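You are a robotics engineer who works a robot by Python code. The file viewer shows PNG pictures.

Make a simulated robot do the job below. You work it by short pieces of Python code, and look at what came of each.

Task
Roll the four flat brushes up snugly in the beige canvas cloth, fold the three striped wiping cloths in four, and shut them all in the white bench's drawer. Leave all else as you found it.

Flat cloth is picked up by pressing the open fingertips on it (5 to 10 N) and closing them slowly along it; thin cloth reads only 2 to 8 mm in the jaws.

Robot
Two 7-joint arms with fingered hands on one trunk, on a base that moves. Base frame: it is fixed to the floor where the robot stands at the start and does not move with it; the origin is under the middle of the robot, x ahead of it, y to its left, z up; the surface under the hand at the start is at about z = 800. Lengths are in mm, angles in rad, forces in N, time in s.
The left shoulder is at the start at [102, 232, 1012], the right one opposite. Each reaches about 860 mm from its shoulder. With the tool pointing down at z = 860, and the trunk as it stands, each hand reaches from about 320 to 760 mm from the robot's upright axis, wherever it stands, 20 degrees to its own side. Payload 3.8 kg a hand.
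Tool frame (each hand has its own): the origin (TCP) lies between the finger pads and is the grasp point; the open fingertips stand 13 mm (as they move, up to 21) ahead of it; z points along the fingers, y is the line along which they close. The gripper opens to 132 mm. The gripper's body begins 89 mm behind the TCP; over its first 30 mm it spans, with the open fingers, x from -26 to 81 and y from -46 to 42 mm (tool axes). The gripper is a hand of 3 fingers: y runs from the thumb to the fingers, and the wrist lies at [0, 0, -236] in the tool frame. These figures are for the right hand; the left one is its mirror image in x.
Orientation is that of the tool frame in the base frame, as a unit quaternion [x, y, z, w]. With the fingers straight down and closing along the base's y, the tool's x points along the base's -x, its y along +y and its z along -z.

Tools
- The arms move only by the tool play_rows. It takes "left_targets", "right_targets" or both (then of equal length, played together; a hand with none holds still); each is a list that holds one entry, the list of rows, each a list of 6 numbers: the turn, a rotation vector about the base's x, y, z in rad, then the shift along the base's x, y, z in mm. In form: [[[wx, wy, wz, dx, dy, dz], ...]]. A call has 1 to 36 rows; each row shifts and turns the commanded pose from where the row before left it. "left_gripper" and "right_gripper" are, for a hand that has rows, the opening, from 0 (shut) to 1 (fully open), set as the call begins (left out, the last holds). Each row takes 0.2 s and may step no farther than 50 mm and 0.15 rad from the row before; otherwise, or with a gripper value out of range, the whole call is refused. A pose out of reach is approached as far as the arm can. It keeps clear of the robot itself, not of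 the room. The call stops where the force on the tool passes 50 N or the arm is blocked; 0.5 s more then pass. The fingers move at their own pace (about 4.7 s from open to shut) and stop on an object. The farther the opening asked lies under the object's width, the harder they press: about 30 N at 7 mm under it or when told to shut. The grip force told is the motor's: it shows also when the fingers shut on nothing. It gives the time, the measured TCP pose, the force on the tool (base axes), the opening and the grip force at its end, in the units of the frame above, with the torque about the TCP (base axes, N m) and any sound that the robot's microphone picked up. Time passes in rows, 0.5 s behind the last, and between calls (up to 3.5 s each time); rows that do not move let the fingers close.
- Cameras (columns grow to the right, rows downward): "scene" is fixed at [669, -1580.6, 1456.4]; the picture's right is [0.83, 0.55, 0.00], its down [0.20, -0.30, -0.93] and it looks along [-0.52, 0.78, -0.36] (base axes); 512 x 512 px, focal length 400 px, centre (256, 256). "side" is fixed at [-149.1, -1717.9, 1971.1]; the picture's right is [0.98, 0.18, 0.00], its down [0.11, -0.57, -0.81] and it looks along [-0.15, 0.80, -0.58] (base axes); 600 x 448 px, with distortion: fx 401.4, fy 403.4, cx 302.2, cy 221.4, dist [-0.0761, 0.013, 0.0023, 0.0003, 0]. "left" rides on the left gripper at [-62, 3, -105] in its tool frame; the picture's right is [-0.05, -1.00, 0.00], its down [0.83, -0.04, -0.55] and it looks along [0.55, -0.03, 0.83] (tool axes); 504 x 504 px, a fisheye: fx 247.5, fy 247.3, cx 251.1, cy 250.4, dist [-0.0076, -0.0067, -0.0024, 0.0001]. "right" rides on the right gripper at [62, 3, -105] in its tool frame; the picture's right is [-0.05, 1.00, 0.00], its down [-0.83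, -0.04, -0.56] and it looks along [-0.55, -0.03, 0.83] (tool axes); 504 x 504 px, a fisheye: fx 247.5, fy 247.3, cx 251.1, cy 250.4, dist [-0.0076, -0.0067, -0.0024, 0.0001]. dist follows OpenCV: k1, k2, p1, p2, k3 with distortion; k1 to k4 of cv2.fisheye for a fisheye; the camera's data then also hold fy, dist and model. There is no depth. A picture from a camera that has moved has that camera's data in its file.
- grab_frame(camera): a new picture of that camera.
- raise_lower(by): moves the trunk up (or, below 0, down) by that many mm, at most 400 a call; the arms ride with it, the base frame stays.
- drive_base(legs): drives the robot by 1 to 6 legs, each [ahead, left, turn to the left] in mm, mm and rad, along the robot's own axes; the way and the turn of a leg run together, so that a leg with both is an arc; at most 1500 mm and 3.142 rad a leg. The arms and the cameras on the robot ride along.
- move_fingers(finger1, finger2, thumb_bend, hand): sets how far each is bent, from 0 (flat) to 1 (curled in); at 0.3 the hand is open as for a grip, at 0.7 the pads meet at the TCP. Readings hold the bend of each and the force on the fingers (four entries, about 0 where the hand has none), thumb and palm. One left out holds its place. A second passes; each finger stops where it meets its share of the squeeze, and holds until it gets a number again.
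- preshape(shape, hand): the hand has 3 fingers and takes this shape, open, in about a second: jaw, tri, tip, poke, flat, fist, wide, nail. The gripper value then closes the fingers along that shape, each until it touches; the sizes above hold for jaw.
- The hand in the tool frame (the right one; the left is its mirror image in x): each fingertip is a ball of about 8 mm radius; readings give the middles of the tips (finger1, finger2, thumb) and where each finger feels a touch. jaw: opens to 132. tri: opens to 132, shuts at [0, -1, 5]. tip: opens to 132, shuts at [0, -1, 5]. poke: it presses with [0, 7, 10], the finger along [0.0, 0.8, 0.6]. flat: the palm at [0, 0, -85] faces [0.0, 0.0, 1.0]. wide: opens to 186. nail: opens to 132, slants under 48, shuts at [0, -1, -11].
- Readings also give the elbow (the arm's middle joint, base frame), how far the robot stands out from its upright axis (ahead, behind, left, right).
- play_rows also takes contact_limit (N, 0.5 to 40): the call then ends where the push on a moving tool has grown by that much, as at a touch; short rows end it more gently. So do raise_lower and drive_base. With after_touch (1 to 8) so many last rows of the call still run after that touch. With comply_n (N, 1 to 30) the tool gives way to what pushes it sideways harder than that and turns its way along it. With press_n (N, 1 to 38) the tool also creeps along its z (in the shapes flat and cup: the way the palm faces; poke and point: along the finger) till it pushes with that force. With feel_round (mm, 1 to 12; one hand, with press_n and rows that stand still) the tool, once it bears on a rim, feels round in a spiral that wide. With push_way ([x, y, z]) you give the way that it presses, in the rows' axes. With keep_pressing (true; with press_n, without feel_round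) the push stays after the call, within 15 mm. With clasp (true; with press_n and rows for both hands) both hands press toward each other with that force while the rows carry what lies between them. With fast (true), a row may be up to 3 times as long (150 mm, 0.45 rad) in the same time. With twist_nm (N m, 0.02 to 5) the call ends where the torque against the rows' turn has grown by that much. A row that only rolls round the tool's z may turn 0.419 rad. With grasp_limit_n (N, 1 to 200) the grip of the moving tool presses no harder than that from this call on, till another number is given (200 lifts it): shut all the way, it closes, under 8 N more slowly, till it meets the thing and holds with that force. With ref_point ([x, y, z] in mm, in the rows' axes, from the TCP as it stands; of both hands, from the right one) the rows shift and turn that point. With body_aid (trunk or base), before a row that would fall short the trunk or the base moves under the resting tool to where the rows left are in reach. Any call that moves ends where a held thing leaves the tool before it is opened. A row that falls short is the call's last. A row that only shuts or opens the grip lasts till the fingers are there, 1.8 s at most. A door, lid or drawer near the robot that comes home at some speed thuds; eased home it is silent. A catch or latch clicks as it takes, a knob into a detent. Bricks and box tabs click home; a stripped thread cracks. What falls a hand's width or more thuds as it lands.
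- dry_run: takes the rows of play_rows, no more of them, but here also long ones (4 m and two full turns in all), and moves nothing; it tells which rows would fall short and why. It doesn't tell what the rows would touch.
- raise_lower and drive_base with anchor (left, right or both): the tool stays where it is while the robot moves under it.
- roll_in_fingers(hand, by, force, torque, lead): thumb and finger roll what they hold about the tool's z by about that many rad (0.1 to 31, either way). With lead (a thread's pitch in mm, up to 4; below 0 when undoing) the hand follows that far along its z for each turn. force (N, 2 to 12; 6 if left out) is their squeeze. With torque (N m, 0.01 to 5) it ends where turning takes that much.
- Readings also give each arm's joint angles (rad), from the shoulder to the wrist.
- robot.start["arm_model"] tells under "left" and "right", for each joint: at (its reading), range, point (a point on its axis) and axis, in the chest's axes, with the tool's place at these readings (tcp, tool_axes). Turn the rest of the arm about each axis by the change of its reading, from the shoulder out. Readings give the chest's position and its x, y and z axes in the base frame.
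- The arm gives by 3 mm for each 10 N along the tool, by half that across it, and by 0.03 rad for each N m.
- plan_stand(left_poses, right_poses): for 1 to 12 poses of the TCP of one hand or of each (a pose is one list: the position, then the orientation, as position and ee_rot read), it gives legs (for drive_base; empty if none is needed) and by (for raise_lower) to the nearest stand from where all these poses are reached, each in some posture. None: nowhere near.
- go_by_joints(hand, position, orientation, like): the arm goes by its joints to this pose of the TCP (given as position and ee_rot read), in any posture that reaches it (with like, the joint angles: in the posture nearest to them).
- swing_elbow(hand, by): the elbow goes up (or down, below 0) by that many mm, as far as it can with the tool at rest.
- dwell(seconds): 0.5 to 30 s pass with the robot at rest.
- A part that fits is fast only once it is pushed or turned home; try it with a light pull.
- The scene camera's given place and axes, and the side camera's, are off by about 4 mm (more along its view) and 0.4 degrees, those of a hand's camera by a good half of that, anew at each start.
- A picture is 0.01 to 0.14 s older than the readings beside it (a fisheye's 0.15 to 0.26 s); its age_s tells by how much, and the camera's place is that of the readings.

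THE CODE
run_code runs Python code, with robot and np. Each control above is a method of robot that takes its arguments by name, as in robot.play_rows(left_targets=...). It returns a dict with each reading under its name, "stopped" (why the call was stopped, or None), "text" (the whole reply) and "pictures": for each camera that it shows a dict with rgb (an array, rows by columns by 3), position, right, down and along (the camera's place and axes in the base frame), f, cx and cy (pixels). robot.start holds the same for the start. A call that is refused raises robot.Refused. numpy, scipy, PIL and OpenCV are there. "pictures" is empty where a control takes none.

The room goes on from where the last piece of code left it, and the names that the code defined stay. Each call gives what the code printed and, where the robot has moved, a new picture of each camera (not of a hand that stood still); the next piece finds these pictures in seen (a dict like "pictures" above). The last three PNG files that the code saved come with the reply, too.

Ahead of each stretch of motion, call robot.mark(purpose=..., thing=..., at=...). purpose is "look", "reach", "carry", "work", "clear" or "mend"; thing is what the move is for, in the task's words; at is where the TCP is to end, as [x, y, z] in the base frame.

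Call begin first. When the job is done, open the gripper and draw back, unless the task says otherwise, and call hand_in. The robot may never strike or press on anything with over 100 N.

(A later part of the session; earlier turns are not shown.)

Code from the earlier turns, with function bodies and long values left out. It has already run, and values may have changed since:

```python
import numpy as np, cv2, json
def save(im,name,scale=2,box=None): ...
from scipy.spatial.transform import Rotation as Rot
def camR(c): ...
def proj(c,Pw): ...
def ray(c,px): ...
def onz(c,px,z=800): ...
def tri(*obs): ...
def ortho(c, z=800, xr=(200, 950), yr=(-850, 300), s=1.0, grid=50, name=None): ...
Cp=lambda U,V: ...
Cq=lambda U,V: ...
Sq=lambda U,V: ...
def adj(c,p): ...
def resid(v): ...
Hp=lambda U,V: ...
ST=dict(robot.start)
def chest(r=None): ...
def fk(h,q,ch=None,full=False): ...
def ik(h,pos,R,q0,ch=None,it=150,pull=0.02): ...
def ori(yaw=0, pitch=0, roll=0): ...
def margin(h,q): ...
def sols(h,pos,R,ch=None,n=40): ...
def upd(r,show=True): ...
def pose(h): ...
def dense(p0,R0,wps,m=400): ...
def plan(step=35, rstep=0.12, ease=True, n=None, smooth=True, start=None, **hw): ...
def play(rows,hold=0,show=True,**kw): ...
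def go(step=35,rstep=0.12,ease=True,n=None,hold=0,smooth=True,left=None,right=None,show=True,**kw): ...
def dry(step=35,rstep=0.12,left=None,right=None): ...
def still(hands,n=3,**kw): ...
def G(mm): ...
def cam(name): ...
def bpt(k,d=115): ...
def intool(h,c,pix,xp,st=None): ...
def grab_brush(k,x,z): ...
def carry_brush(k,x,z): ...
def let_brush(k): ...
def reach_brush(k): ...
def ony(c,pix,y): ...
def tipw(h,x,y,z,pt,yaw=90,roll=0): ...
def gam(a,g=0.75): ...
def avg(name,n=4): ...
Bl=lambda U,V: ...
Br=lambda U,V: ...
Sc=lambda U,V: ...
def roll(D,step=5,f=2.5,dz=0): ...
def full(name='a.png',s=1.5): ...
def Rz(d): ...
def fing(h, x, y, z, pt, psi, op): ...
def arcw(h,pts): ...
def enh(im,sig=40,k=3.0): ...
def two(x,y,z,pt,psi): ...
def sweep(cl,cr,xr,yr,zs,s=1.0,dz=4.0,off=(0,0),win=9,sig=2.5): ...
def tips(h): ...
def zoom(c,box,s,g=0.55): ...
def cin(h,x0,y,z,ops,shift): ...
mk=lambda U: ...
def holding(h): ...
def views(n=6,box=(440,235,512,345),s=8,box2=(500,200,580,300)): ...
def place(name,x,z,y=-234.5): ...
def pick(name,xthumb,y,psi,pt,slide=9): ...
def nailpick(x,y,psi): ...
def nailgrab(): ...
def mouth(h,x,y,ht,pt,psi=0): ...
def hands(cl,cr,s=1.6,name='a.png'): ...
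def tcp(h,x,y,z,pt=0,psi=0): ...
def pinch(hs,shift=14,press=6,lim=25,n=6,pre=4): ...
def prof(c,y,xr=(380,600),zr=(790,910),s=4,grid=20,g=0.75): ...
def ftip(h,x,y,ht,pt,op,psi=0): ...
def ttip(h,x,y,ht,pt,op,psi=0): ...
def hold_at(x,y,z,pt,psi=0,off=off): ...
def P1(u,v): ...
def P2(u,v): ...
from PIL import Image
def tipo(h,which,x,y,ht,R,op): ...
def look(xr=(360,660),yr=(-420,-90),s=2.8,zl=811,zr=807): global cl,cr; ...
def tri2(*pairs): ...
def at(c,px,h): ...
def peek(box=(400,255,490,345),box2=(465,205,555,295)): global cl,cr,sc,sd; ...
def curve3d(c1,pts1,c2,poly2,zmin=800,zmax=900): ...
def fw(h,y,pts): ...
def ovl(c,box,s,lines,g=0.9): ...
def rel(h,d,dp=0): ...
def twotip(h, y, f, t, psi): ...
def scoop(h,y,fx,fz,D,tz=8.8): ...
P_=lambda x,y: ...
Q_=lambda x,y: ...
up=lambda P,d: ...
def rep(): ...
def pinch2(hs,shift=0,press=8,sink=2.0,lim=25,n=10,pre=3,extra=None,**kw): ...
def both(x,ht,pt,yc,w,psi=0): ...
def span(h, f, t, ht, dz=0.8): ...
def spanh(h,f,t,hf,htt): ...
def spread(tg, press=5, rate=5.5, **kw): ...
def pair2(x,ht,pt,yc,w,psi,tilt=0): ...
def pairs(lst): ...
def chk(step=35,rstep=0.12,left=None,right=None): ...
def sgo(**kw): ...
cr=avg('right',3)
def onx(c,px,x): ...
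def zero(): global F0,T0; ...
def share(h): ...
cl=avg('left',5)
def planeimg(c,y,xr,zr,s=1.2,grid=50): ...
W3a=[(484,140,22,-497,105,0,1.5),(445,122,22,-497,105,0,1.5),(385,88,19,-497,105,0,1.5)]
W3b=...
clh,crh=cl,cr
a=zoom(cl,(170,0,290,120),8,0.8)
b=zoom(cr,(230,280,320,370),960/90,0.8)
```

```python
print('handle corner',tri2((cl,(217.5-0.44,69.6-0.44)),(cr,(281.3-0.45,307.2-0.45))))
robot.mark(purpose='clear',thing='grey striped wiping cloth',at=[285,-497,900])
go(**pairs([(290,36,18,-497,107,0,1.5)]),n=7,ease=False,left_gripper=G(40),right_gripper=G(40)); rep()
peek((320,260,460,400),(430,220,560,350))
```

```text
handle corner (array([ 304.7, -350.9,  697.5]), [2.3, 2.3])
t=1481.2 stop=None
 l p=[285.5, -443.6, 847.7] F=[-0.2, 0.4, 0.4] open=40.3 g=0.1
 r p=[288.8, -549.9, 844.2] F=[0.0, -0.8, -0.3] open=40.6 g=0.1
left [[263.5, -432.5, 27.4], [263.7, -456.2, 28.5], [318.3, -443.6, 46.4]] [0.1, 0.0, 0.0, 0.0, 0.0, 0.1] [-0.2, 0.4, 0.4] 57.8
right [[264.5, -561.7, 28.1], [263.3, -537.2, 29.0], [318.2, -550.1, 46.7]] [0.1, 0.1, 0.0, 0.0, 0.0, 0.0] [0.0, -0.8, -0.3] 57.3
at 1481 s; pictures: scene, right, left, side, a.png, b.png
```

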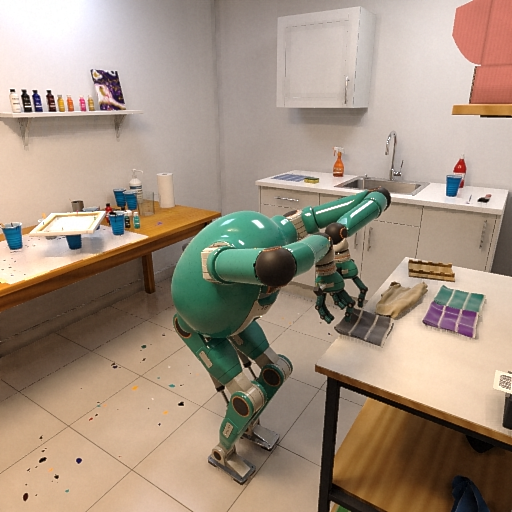

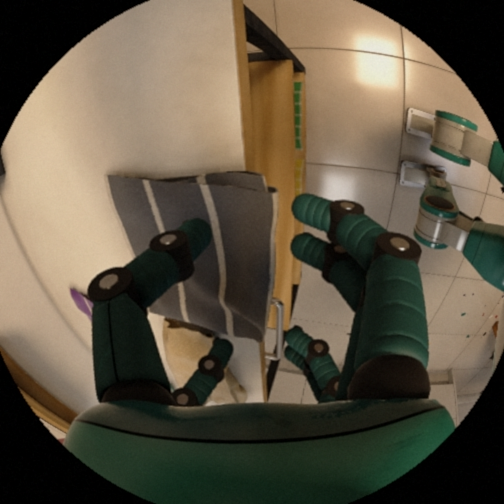

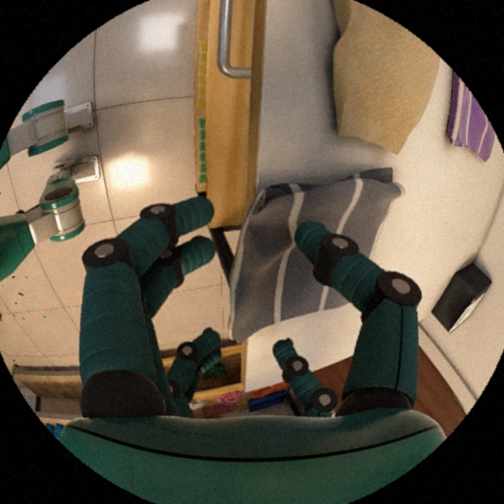

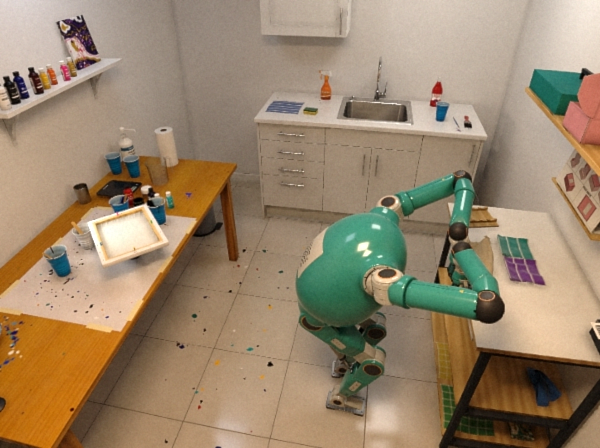

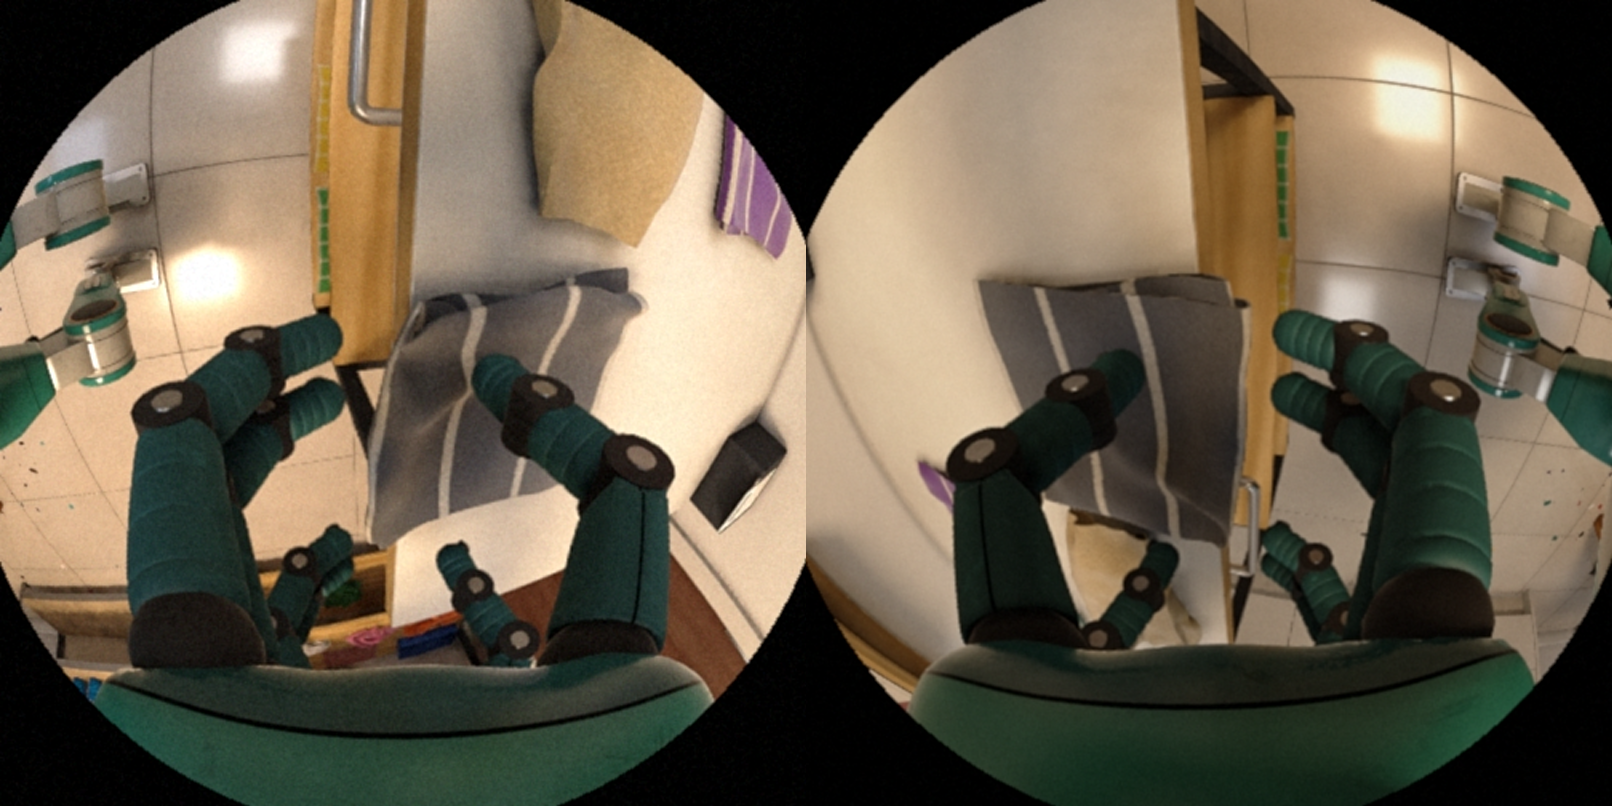

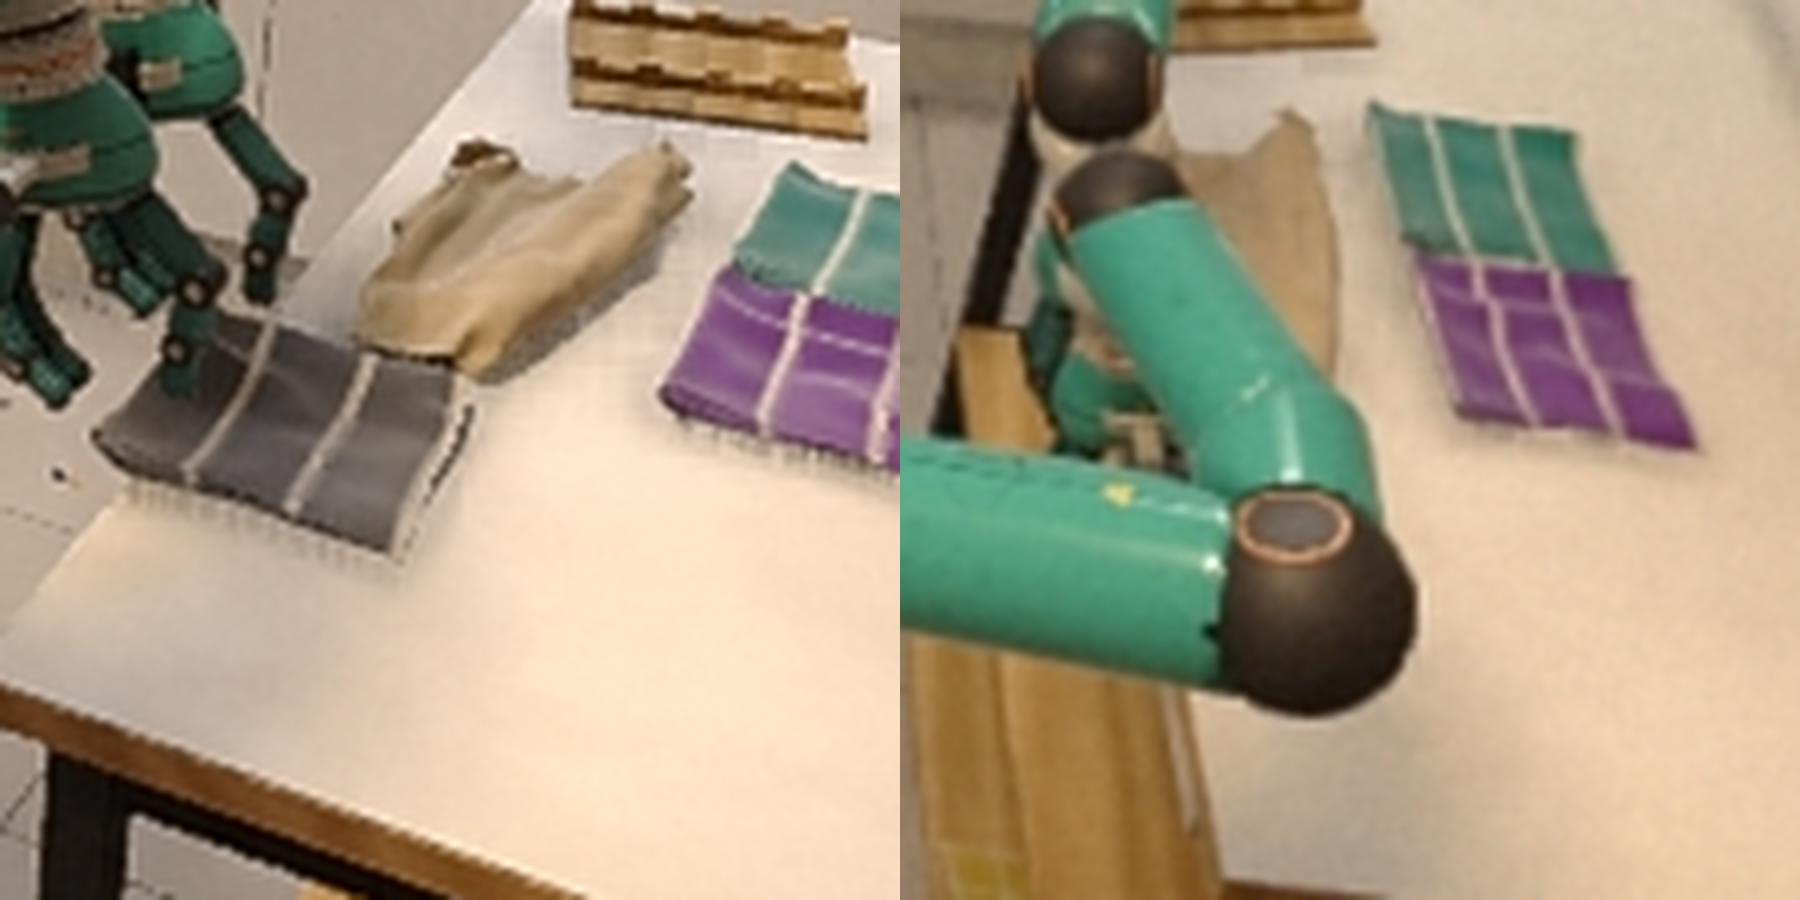

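```python
look((240,500),(-620,-340),3.2,809,805)
a=zoom(cl,(180,0,300,120),8,0.8); b=zoom(cr,(230,280,320,370),960/90,0.8)
Image.fromarray(np.hstack([a[:960],b[:960]])).save('b.png')
def P7(P): return [*map(float,P[0].round(1)),*map(float,Rot.from_matrix(P[1]).as_quat().round(4))]
for p0,p1 in((62,62),(62,45)):
  for xe in (60,10):
    ps=[P7(tcp('left',x,-272,702,p)) for x,p in((310,p0),(200,(p0+p1)/2),(xe+60,p1),(xe,p1))]
    r=robot.plan_stand(left_poses=ps); print(p0,p1,xe,r['text'][:300])
```

```text
62 62 60 legs: []
by: 100.0
62 62 10 legs: []
by: 100.0
62 45 60 legs: [[150.0, 0.0, 0.0]]
by: 100.0
62 45 10 legs: [[75.0, 0.0, 0.0]]
by: 100.0
at 1481 s; pictures: scene, side, a.png, c.png, b.png
```

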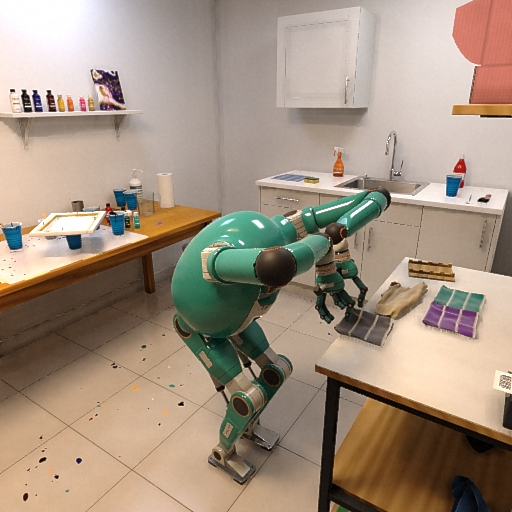

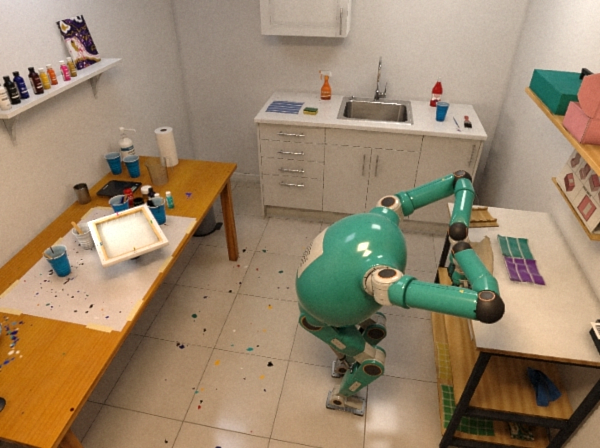

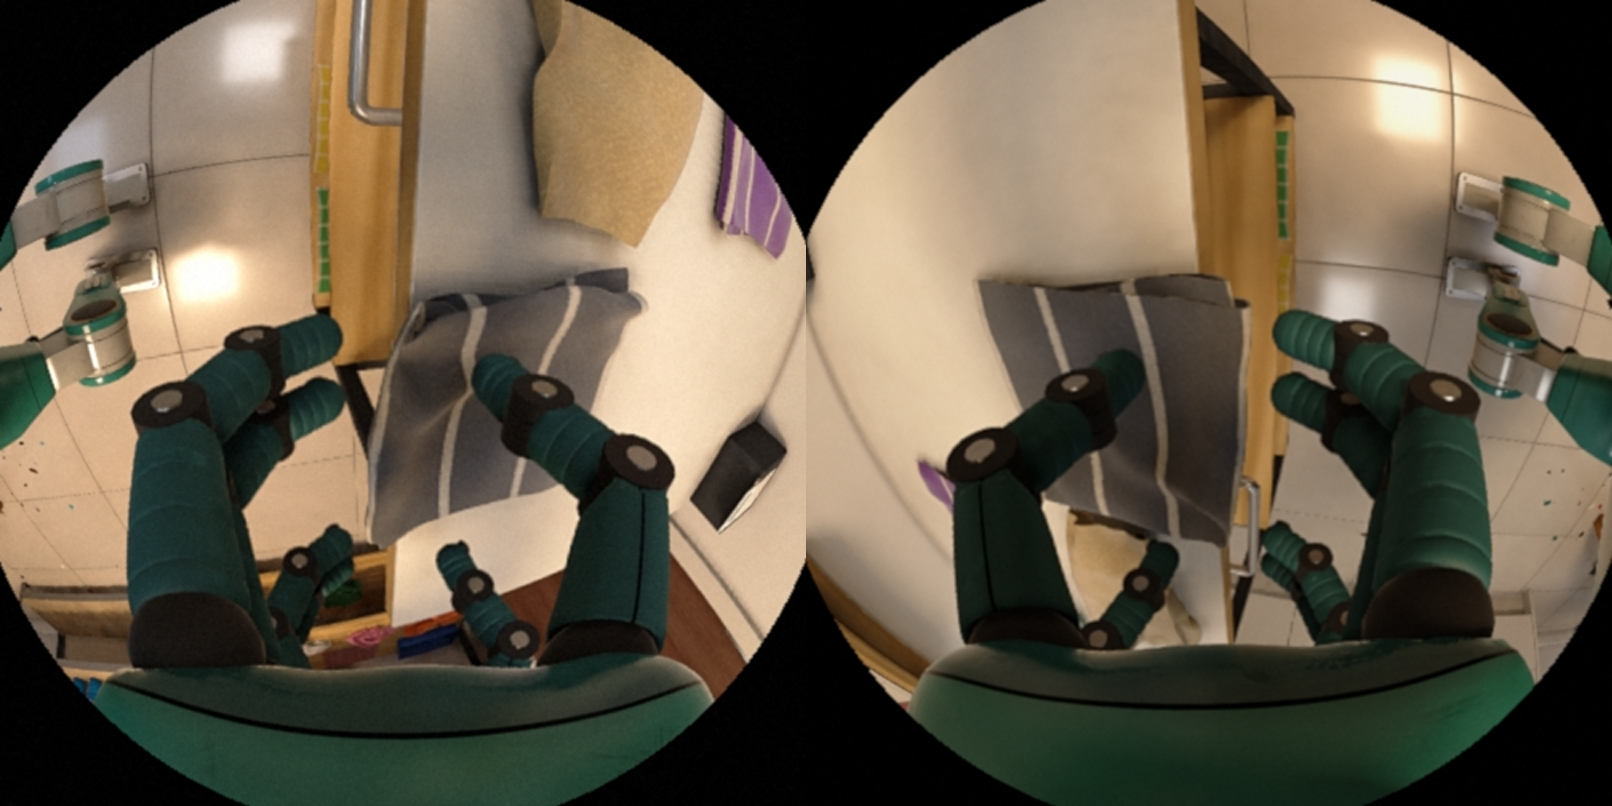

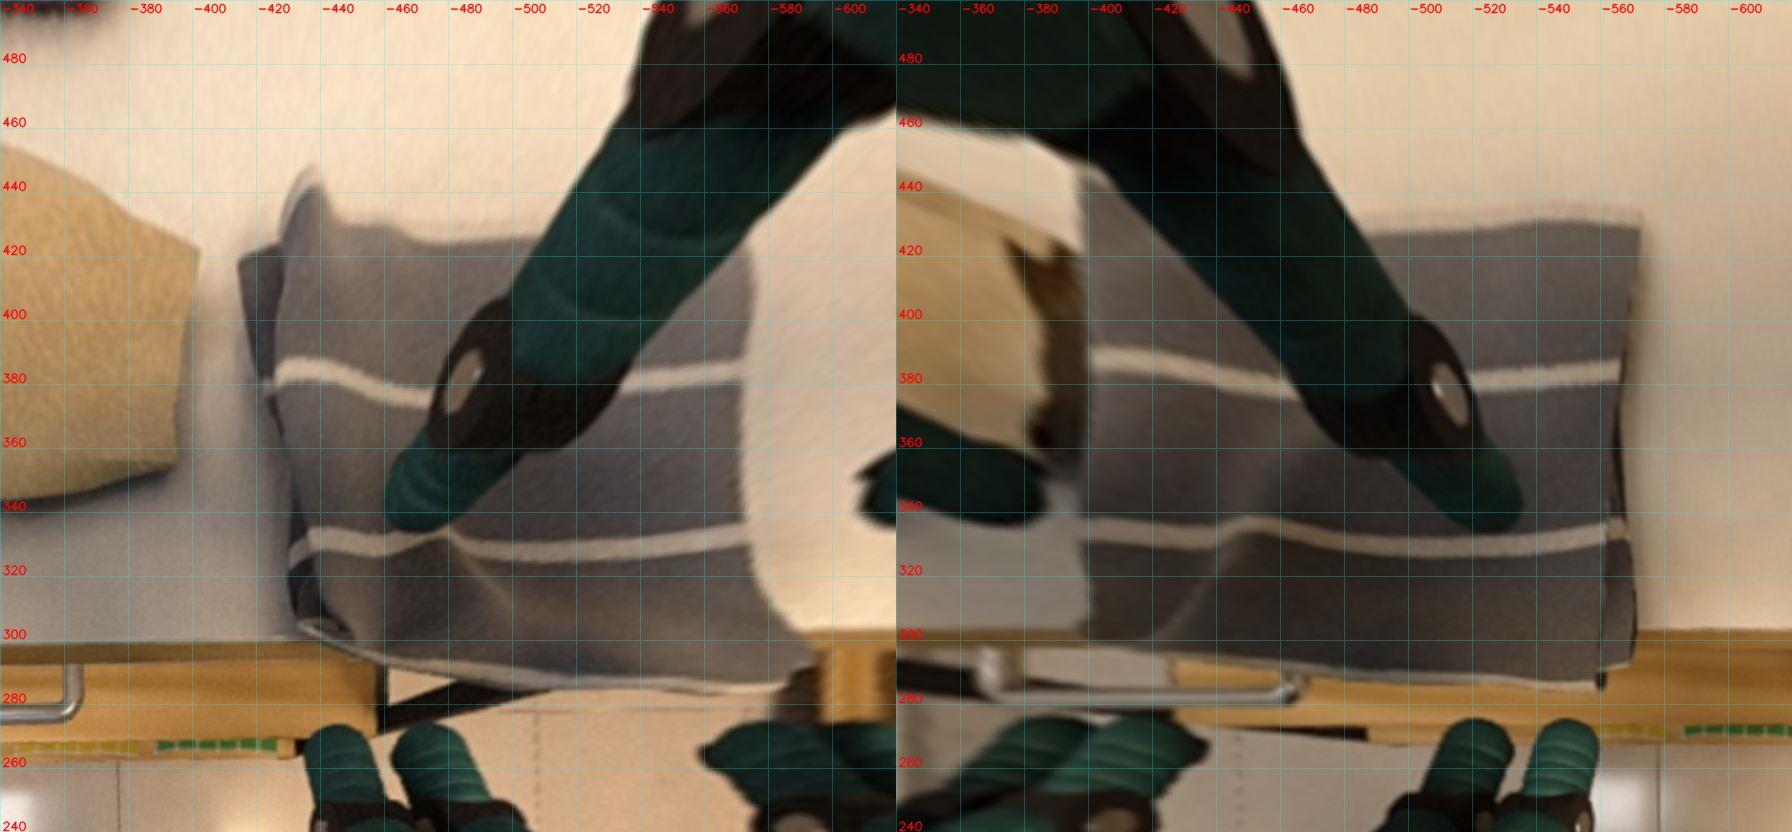

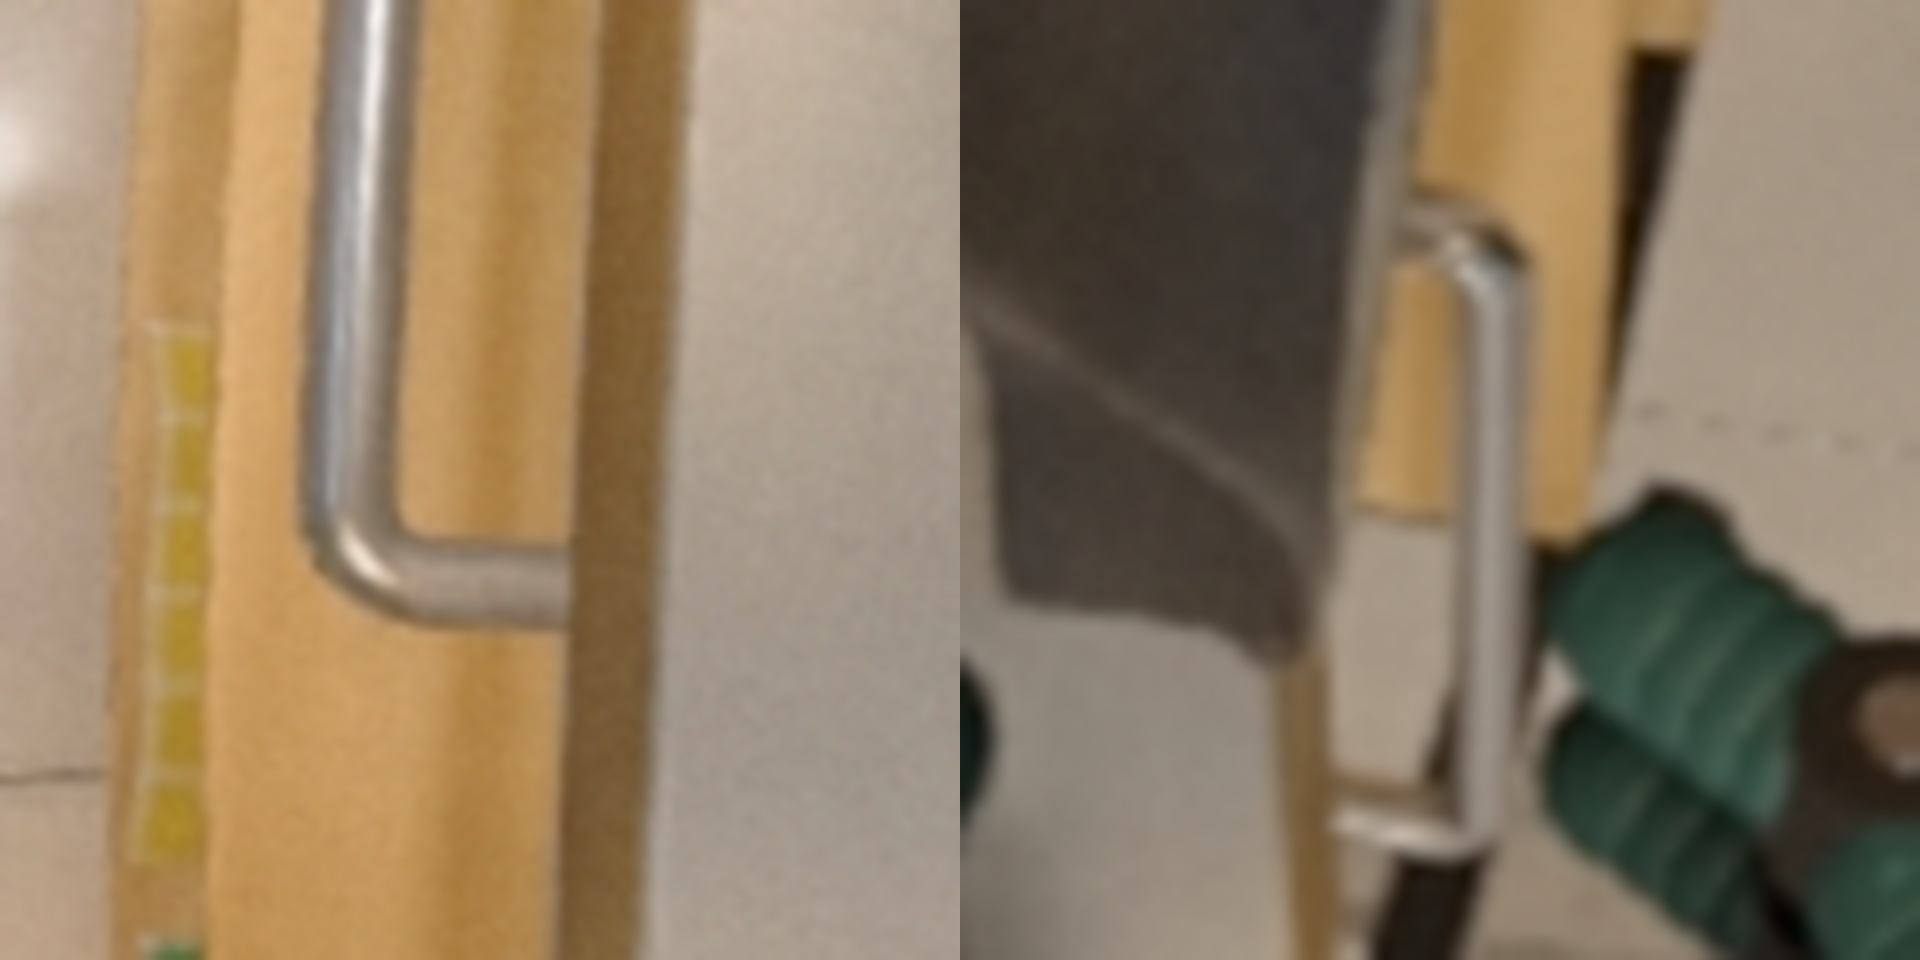

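```python
p,res=tri2((cl,(223.1-0.44,72.9-0.44)),(cr,(280.6-0.45,302.3-0.45))); print(p,res)
print('far corner at that z',onz(cr,(279.2-.45,358.3-.45),p[2]), 'near by right',onz(cr,(280.6-.45,302.3-.45),p[2]),'near by left',onz(cl,(223.1-.44,72.9-.44),p[2]+4))
b0=np.array(ST['robot x, y, heading'][:2])
def sh(P,b): return (P[0]+np.r_[b0-np.array(b),0],P[1])
for b in ((-300,-480),(-400,-440),(-420,-360),(-450,-300),(-480,-260)):
    for p1 in (62,50):
        L=[sh(tcp('left',x,-272,z,p),b) for x,z,p in((200,790,50),(250,730,62),(310,700,62),(200,700,62),(100,700,(62+p1)/2),(0,700,p1))]
        R_=[(np.array([b0[0]+400,b0[1]-220,960.]),ori(90,25))]*6
        rows=plan(60,0.14,left=L,right=R_)
        try:
            t=robot.dry_run(left_targets=[rows['left'].round(4).tolist()],right_targets=[rows['right'].round(4).tolist()])['text']
        except Exception as e: t=str(e)
        print(b,p1,len(rows['left']),t[:260].replace('\n',' | '))
```

```text
[ 302.5 -352.   703.2] [1.4, 1.4]
far corner at that z [ 303.19647914 -189.97297177  703.2       ] near by right [ 303.97198518 -351.78184951  703.2       ] near by left [ 298.04365452 -352.06276052  707.2       ]
(-300, -480) 62 20 left hand would fall short: row 4, 5, 6, 7, 14, 15, 16, 17, 18, 19, 20 (row 4: joint 4, 6 at its end (1 is at the shoulder); short by 34.0 mm and 0.087 rad; the last pose is in reach with the trunk moved by 100.0 mm; with body_aid the robot looks for a place f
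(-300, -480) 50 20 left hand would fall short: row 4, 5, 6, 7, 14, 15, 16, 17, 18, 19, 20 (row 4: joint 4, 6 at its end (1 is at the shoulder); short by 34.0 mm and 0.087 rad; the last pose is in reach with the trunk moved by 100.0 mm; with body_aid the robot looks for a place f
(-400, -440) 62 20 left hand would fall short: row 9, 10, 12, 13, 15, 18, 19, 20 (row 9: joint 5 at its end (1 is at the shoulder); short by 22.0 mm and 0.052 rad; the last pose is in reach with the trunk moved by 50.0 mm; with body_aid the robot looks for a place from which the
(-400, -440) 50 20 left hand would fall short: row 9, 10, 12, 13, 14, 18, 19, 20 (row 9: joint 5 at its end (1 is at the shoulder); short by 22.0 mm and 0.052 rad; the last pose is in reach with the trunk moved by 100.0 mm; with body_aid the robot looks for a place from which th
(-420, -360) 62 20 every row is in reach | left fingertips at the last pose, as now bent (base frame): [[274.0, -381.0, 673.0], [274.0, -405.0, 673.0], [300.0, -393.0, 725.0]] | right fingertips at the last pose, as now bent (base frame): [[239.0, -713.0, 943.0], [239.0, -689.0, 943
(-420, -360) 50 20 every row is in reach | left fingertips at the last pose, as now bent (base frame): [[268.0, -381.0, 675.0], [268.0, -405.0, 675.0], [305.0, -393.0, 720.0]] | right fingertips at the last pose, as now bent (base frame): [[239.0, -713.0, 943.0], [239.0, -689.0, 943
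(-450, -300) 62 20 every row is in reach | left fingertips at the last pose, as now bent (base frame): [[304.0, -441.0, 673.0], [304.0, -465.0, 673.0], [330.0, -453.0, 725.0]] | right fingertips at the last pose, as now bent (base frame): [[239.0, -713.0, 943.0], [239.0, -689.0, 943
(-450, -300) 50 20 every row is in reach | left fingertips at the last pose, as now bent (base frame): [[298.0, -441.0, 675.0], [298.0, -465.0, 675.0], [335.0, -453.0, 720.0]] | right fingertips at the last pose, as now bent (base frame): [[239.0, -713.0, 943.0], [239.0, -689.0, 943
(-480, -260) 62 21 every row is in reach | left fingertips at the last pose, as now bent (base frame): [[334.0, -481.0, 673.0], [334.0, -505.0, 673.0], [360.0, -493.0, 725.0]] | right fingertips at the last pose, as now bent (base frame): [[239.0, -713.0, 943.0], [239.0, -689.0, 943
(-480, -260) 50 21 every row is in reach | left fingertips at the last pose, as now bent (base frame): [[328.0, -481.0, 675.0], [328.0, -505.0, 675.0], [365.0, -493.0, 720.0]] | right fingertips at the last pose, as now bent (base frame): [[239.0, -713.0, 943.0], [239.0, -689.0, 943
at 1481 s; pictures: scene, side
```

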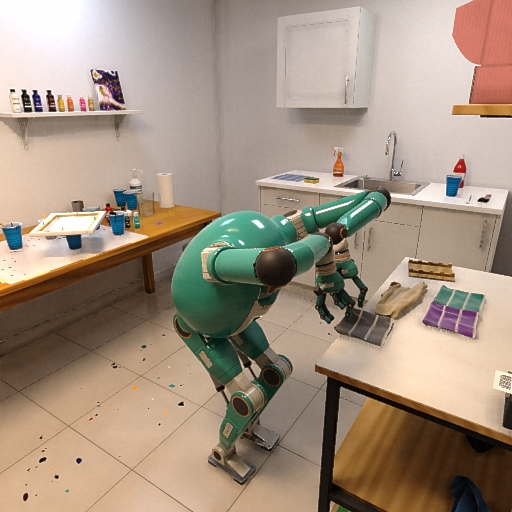

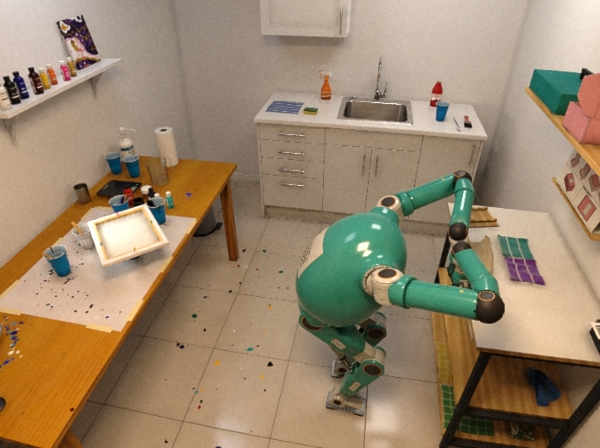

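```python
sd=avg('side',2); sc=avg('scene',2)
for px,z in (((236,260),0),((236,164),750),((225,190),750),((150,310),750),((90,400),750),((60,447),750)):
    print(px,onz(sd,px,z).round(0))
print(onz(sc,(220,213),750).round(0),onz(sc,(208,272),0).round(0),onz(sc,(0,297),750).round(0))
print(ST['stands out'])
```

```text
(236, 260) [-1041.   404.     0.]
(236, 164) [-1000.   499.   750.]
(225, 190) [-960.  175.  750.]
(150, 310) [-946. -762.  750.]
(90, 400) [ -957. -1163.   750.]
(60, 447) [ -958. -1321.   750.]
[-1020.   518.   750.] [-1582.  1009.     0.] [-948. -961.  750.]
[480.0, 290.0, 400.0, 430.0]
at 1481 s; pictures: none, as the robot has not moved
```

```python
robot.mark(purpose='reach',thing='drawer handle',at=[308,-271,703])
b=ST['robot x, y, heading']
upd(robot.drive_base(legs=[[-450-b[0],-300-b[1],-b[2]]])); print(ST['robot x, y, heading'])
HP=66
dirz=ori(90,HP)[:,2]
bar=np.array([300.,-271,705])
pre=bar-dirz*55
L=[(np.array([90,-271,815.]),ori(90,42)),(pre,ori(90,HP))]
R_=[(np.array([0,-450,880.]),ori(90,25)),(np.array([40,-520,900.]),ori(90,35))]
sgo(left=L,right=R_,step=30,left_gripper=G(44)); rep()
peek((260,260,420,420),(380,200,540,360))
```

```text
t=1483.8 stop=None
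 l p=[-27.8, -259.7, 847.8] F=[-0.3, 0.7, 0.6] open=40.3 g=0.1
 r p=[-24.7, -366.1, 844.1] F=[0.1, -0.8, -0.1] open=40.6 g=0.1
[-451.5, -299.7, -0.002]
t=1486.6 stop=None
 l p=[249.7, -270.7, 726.6] F=[0.2, -0.2, 0.4] open=43.4 g=0.0
 r p=[40.3, -519.7, 900.0] F=[0.0, -0.7, -0.4] open=40.6 g=0.0
left [[244.8, -258.6, -109.1], [244.6, -282.3, -109.8], [268.7, -270.9, -53.3]] [0.0, 0.0, 0.0, 0.1, 0.1, 0.0] [0.2, -0.2, 0.4] 61.0
right [[20.8, -531.9, 77.8], [19.4, -507.4, 77.7], [67.0, -519.6, 110.7]] [0.0, 0.0, 0.0, 0.0, 0.1, 0.0] [0.0, -0.7, -0.4] 57.3
at 1487 s; pictures: scene, right, left, side, a.png, b.png
```

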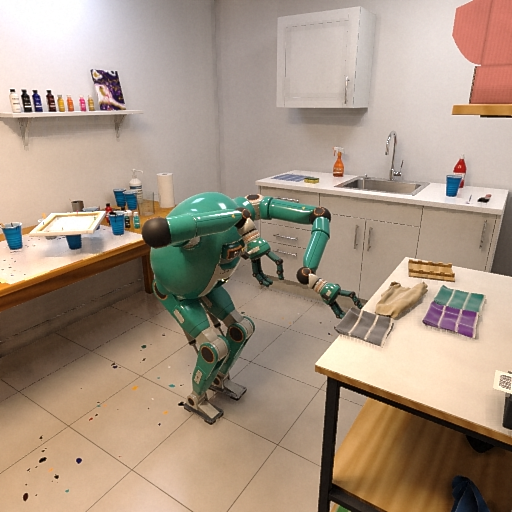

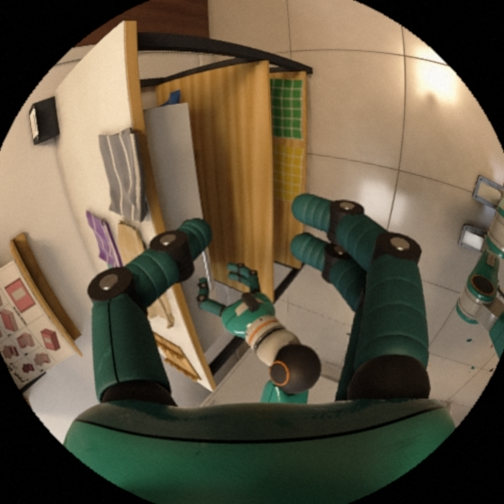

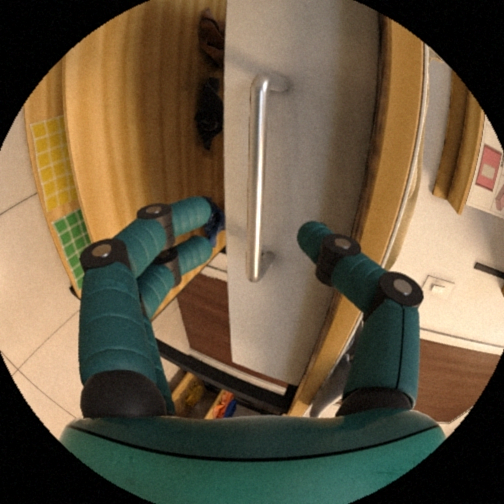

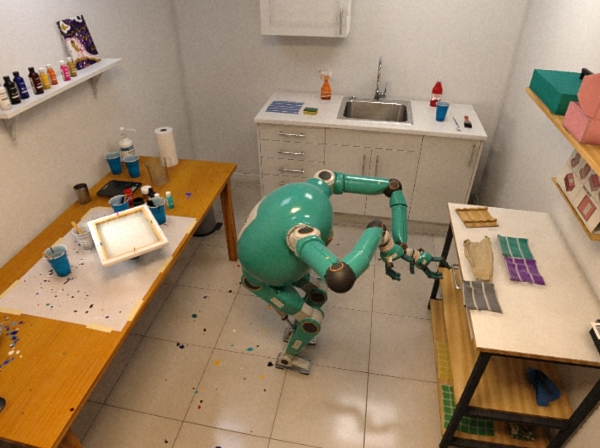

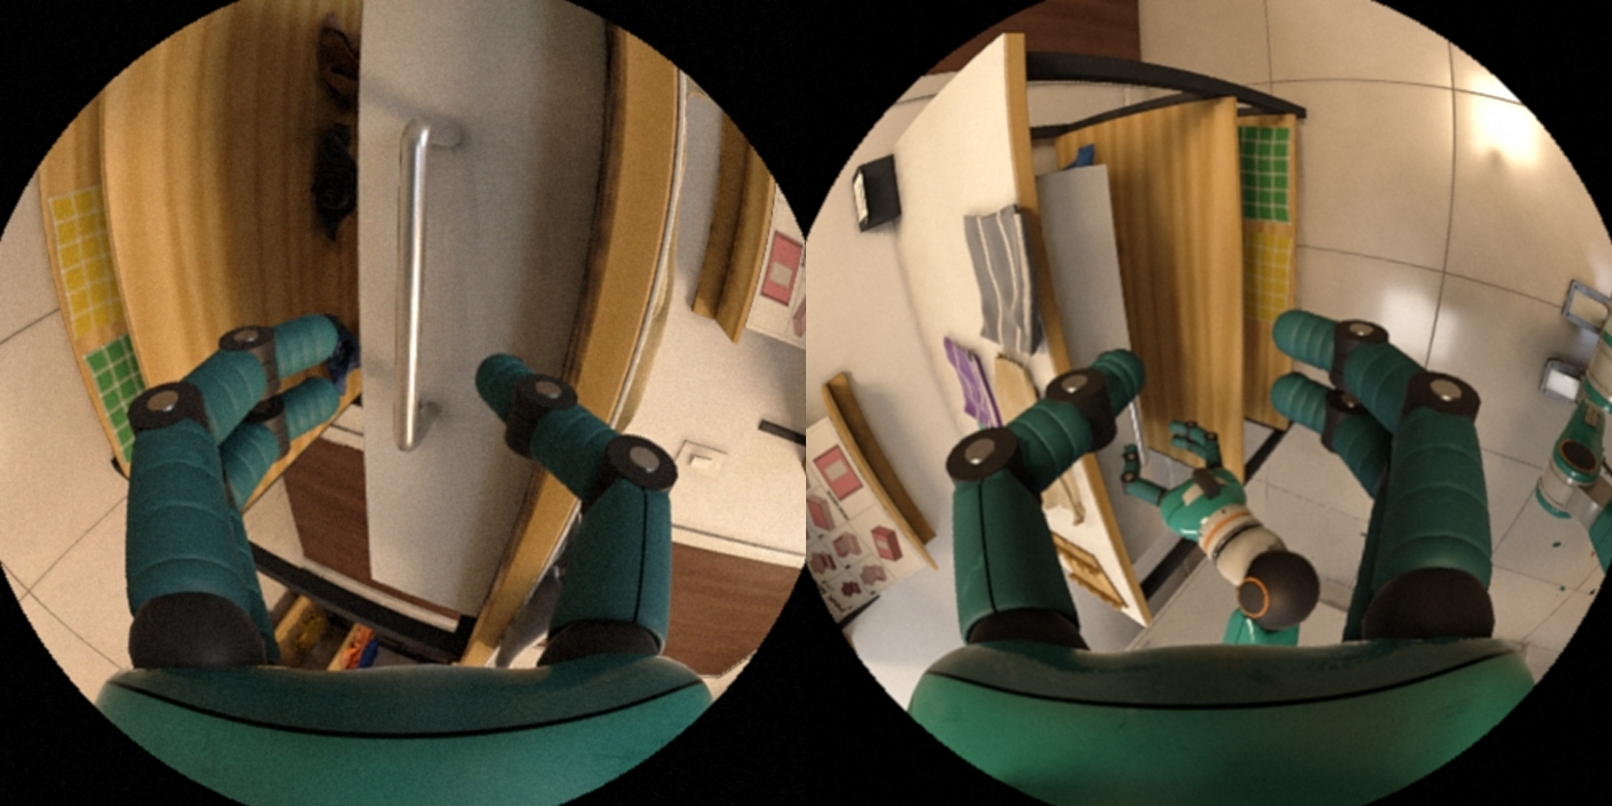

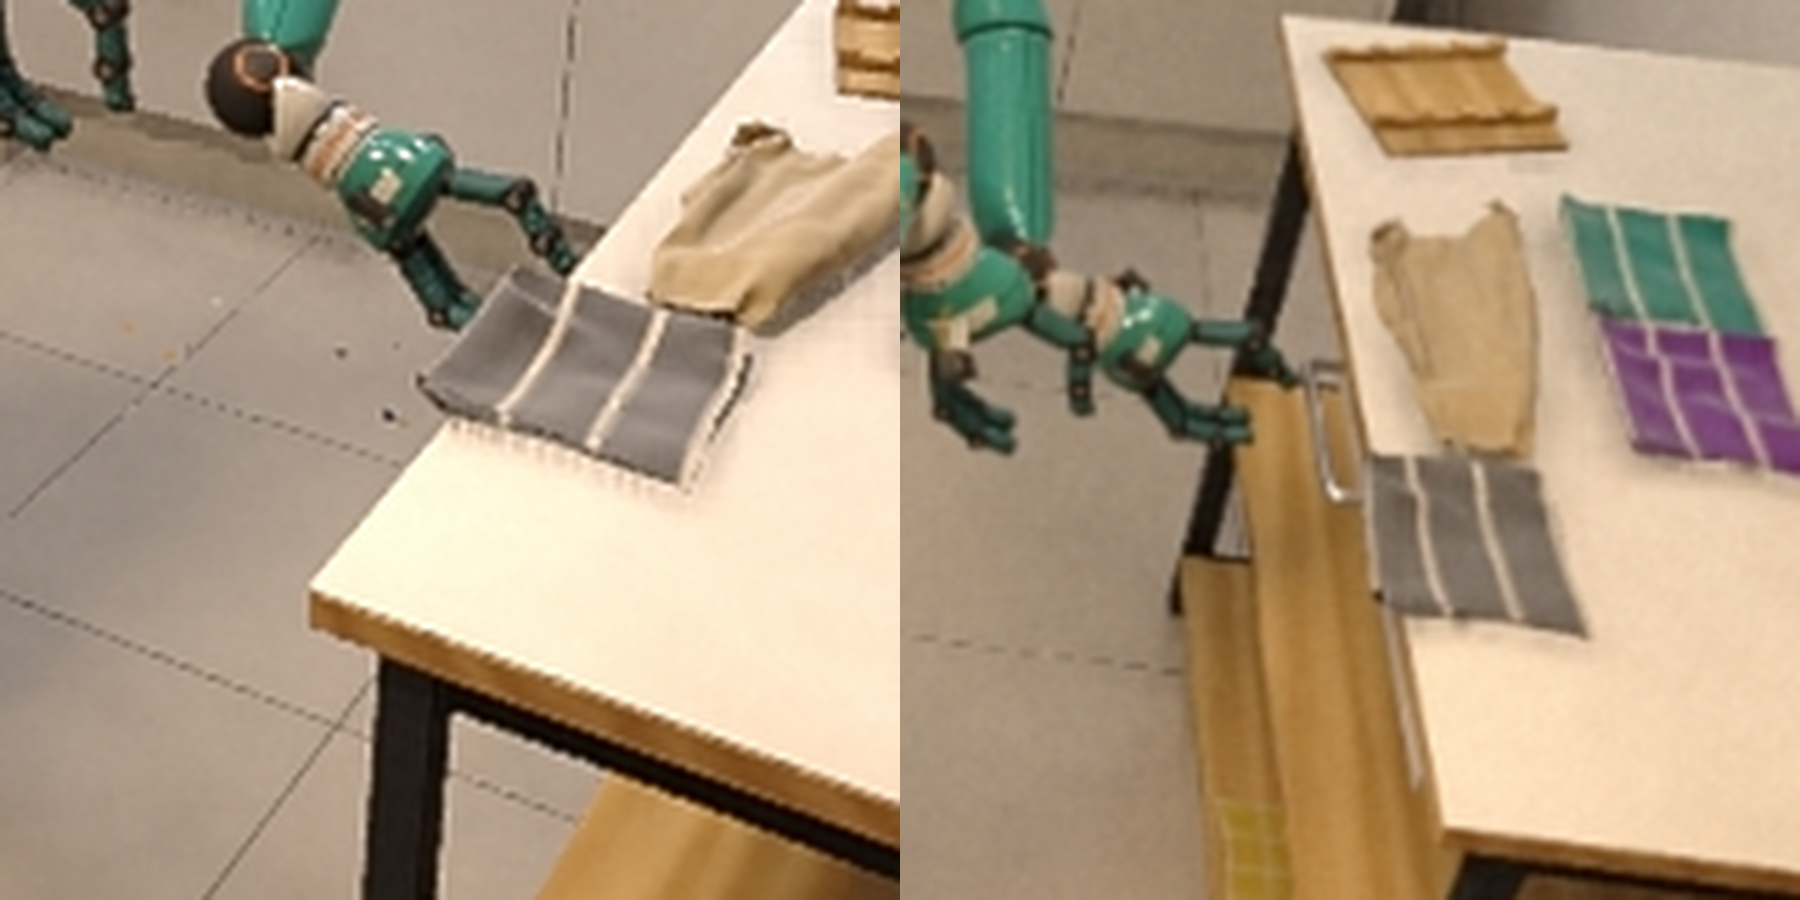

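```python
cl=avg('left',3); cr=avg('right',3)
im=zoom(cl,(200,50,330,400),4,0.8)
for P in ([300,-190,705],[300,-352,705],[335,-190,705],[335,-352,705]):
    u=proj(cl,np.array(P,float)); q=((u-[200,50]+0.5)*4).round().astype(int); cv2.circle(im,tuple(map(int,q)),4,(255,0,0),1); print(P,u.round(1))
im2=zoom(cr,(130,90,230,320),6,0.8)
H=max(len(im),len(im2)); pad=lambda a:np.vstack([a,np.zeros((H-len(a),a.shape[1],3),np.uint8)])
Image.fromarray(np.hstack([pad(im),pad(im2)])).save('c.png')
print(cl['position'],cr['position'])
```

```text
[300, -190, 705] [258.7  78.9]
[300, -352, 705] [247.  286.6]
[335, -190, 705] [277.1  84.8]
[335, -352, 705] [262.2 265.2]
[ 152.5 -208.1  767. ] [ -21.8 -582.3  983.2]
at 1487 s; pictures: c.png
```

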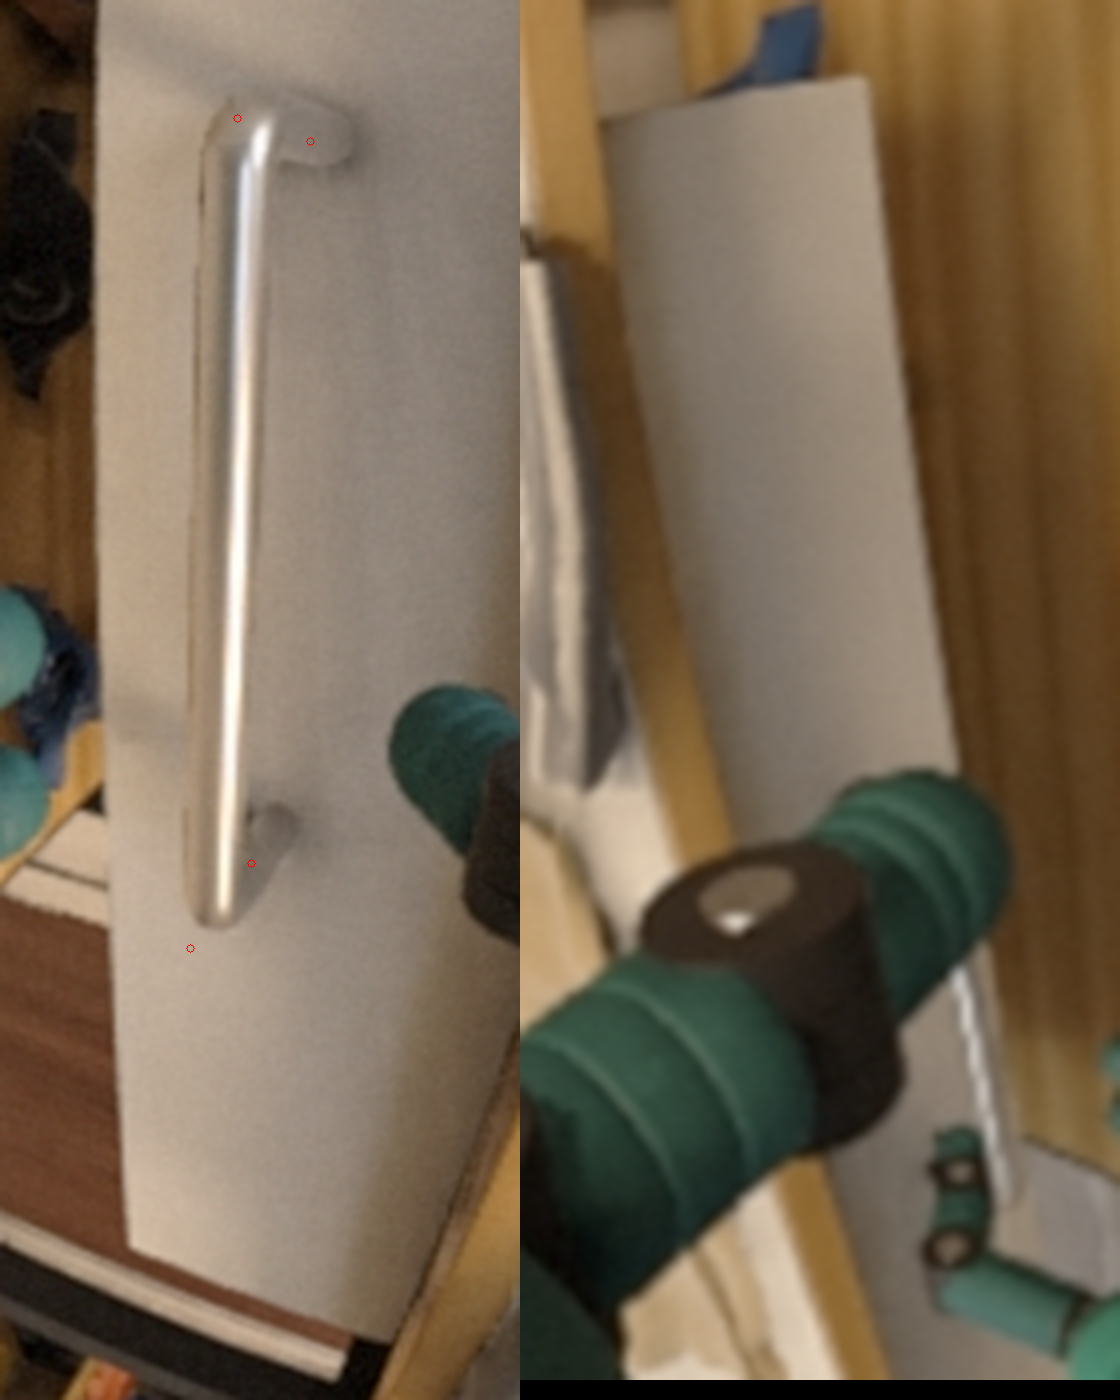

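```python
def triN(*prs):
    A=np.zeros((3,3));b=np.zeros(3);L=[]
    for c,uv,off in prs:
        o=np.array(c['position'],float)+off; d=ray(c,uv); d=d/np.linalg.norm(d)
        M=np.eye(3)-np.outer(d,d);A+=M;b+=M@o;L.append((o,M))
    p=np.linalg.solve(A,b); return p.round(1),[round(float(np.linalg.norm(M@(p-o))),1) for o,M in L]
Z=np.zeros(3); OR=np.array([-3,0,4.])
print('corner',triN((clh,(217.1,69.2),Z),(cl,(254.0,276.5),Z)))
print('front lower right',triN((cl,(232.1,361.1),Z),(cr,(187.4,102.4),OR)))
for x in (296,300,304,308):
    print(x,onx(cl,(259.5,79.5),x).round(1),onx(cl,(254.0,276.5),x).round(1))
for x in (335,340,345,350):
    print('feet',x,onx(cl,(279,83.5),x).round(1),onx(cl,(267.5,256.5),x).round(1),'bottom edge',onx(cl,(224,100),x).round(1))
```

```text
corner (array([ 302.4, -347.7,  707.2]), [5.6, 5.6])
front lower right (array([ 354.4, -598.2,  657.2]), [3.9, 3.9])
296 [ 296.  -190.9  707.2] [ 296.  -334.8  712.3]
300 [ 300.  -190.4  705.5] [ 300.  -338.4  710.8]
304 [ 304.  -189.9  703.9] [ 304.  -341.9  709.3]
308 [ 308.  -189.4  702.2] [ 308.  -345.4  707.7]
feet 335 [ 335.  -188.9  706.4] [ 335.  -340.3  709.5] bottom edge [ 335.  -203.6  661.2]
feet 340 [ 340.  -188.3  704.8] [ 340.  -343.9  707.9] bottom edge [ 340.  -203.5  658.3]
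feet 345 [ 345.  -187.8  703.1] [ 345.  -347.5  706.3] bottom edge [ 345.  -203.3  655.4]
feet 350 [ 350.  -187.3  701.4] [ 350.  -351.1  704.8] bottom edge [ 350.  -203.2  652.5]
at 1487 s; pictures: none, as the robot has not moved
```

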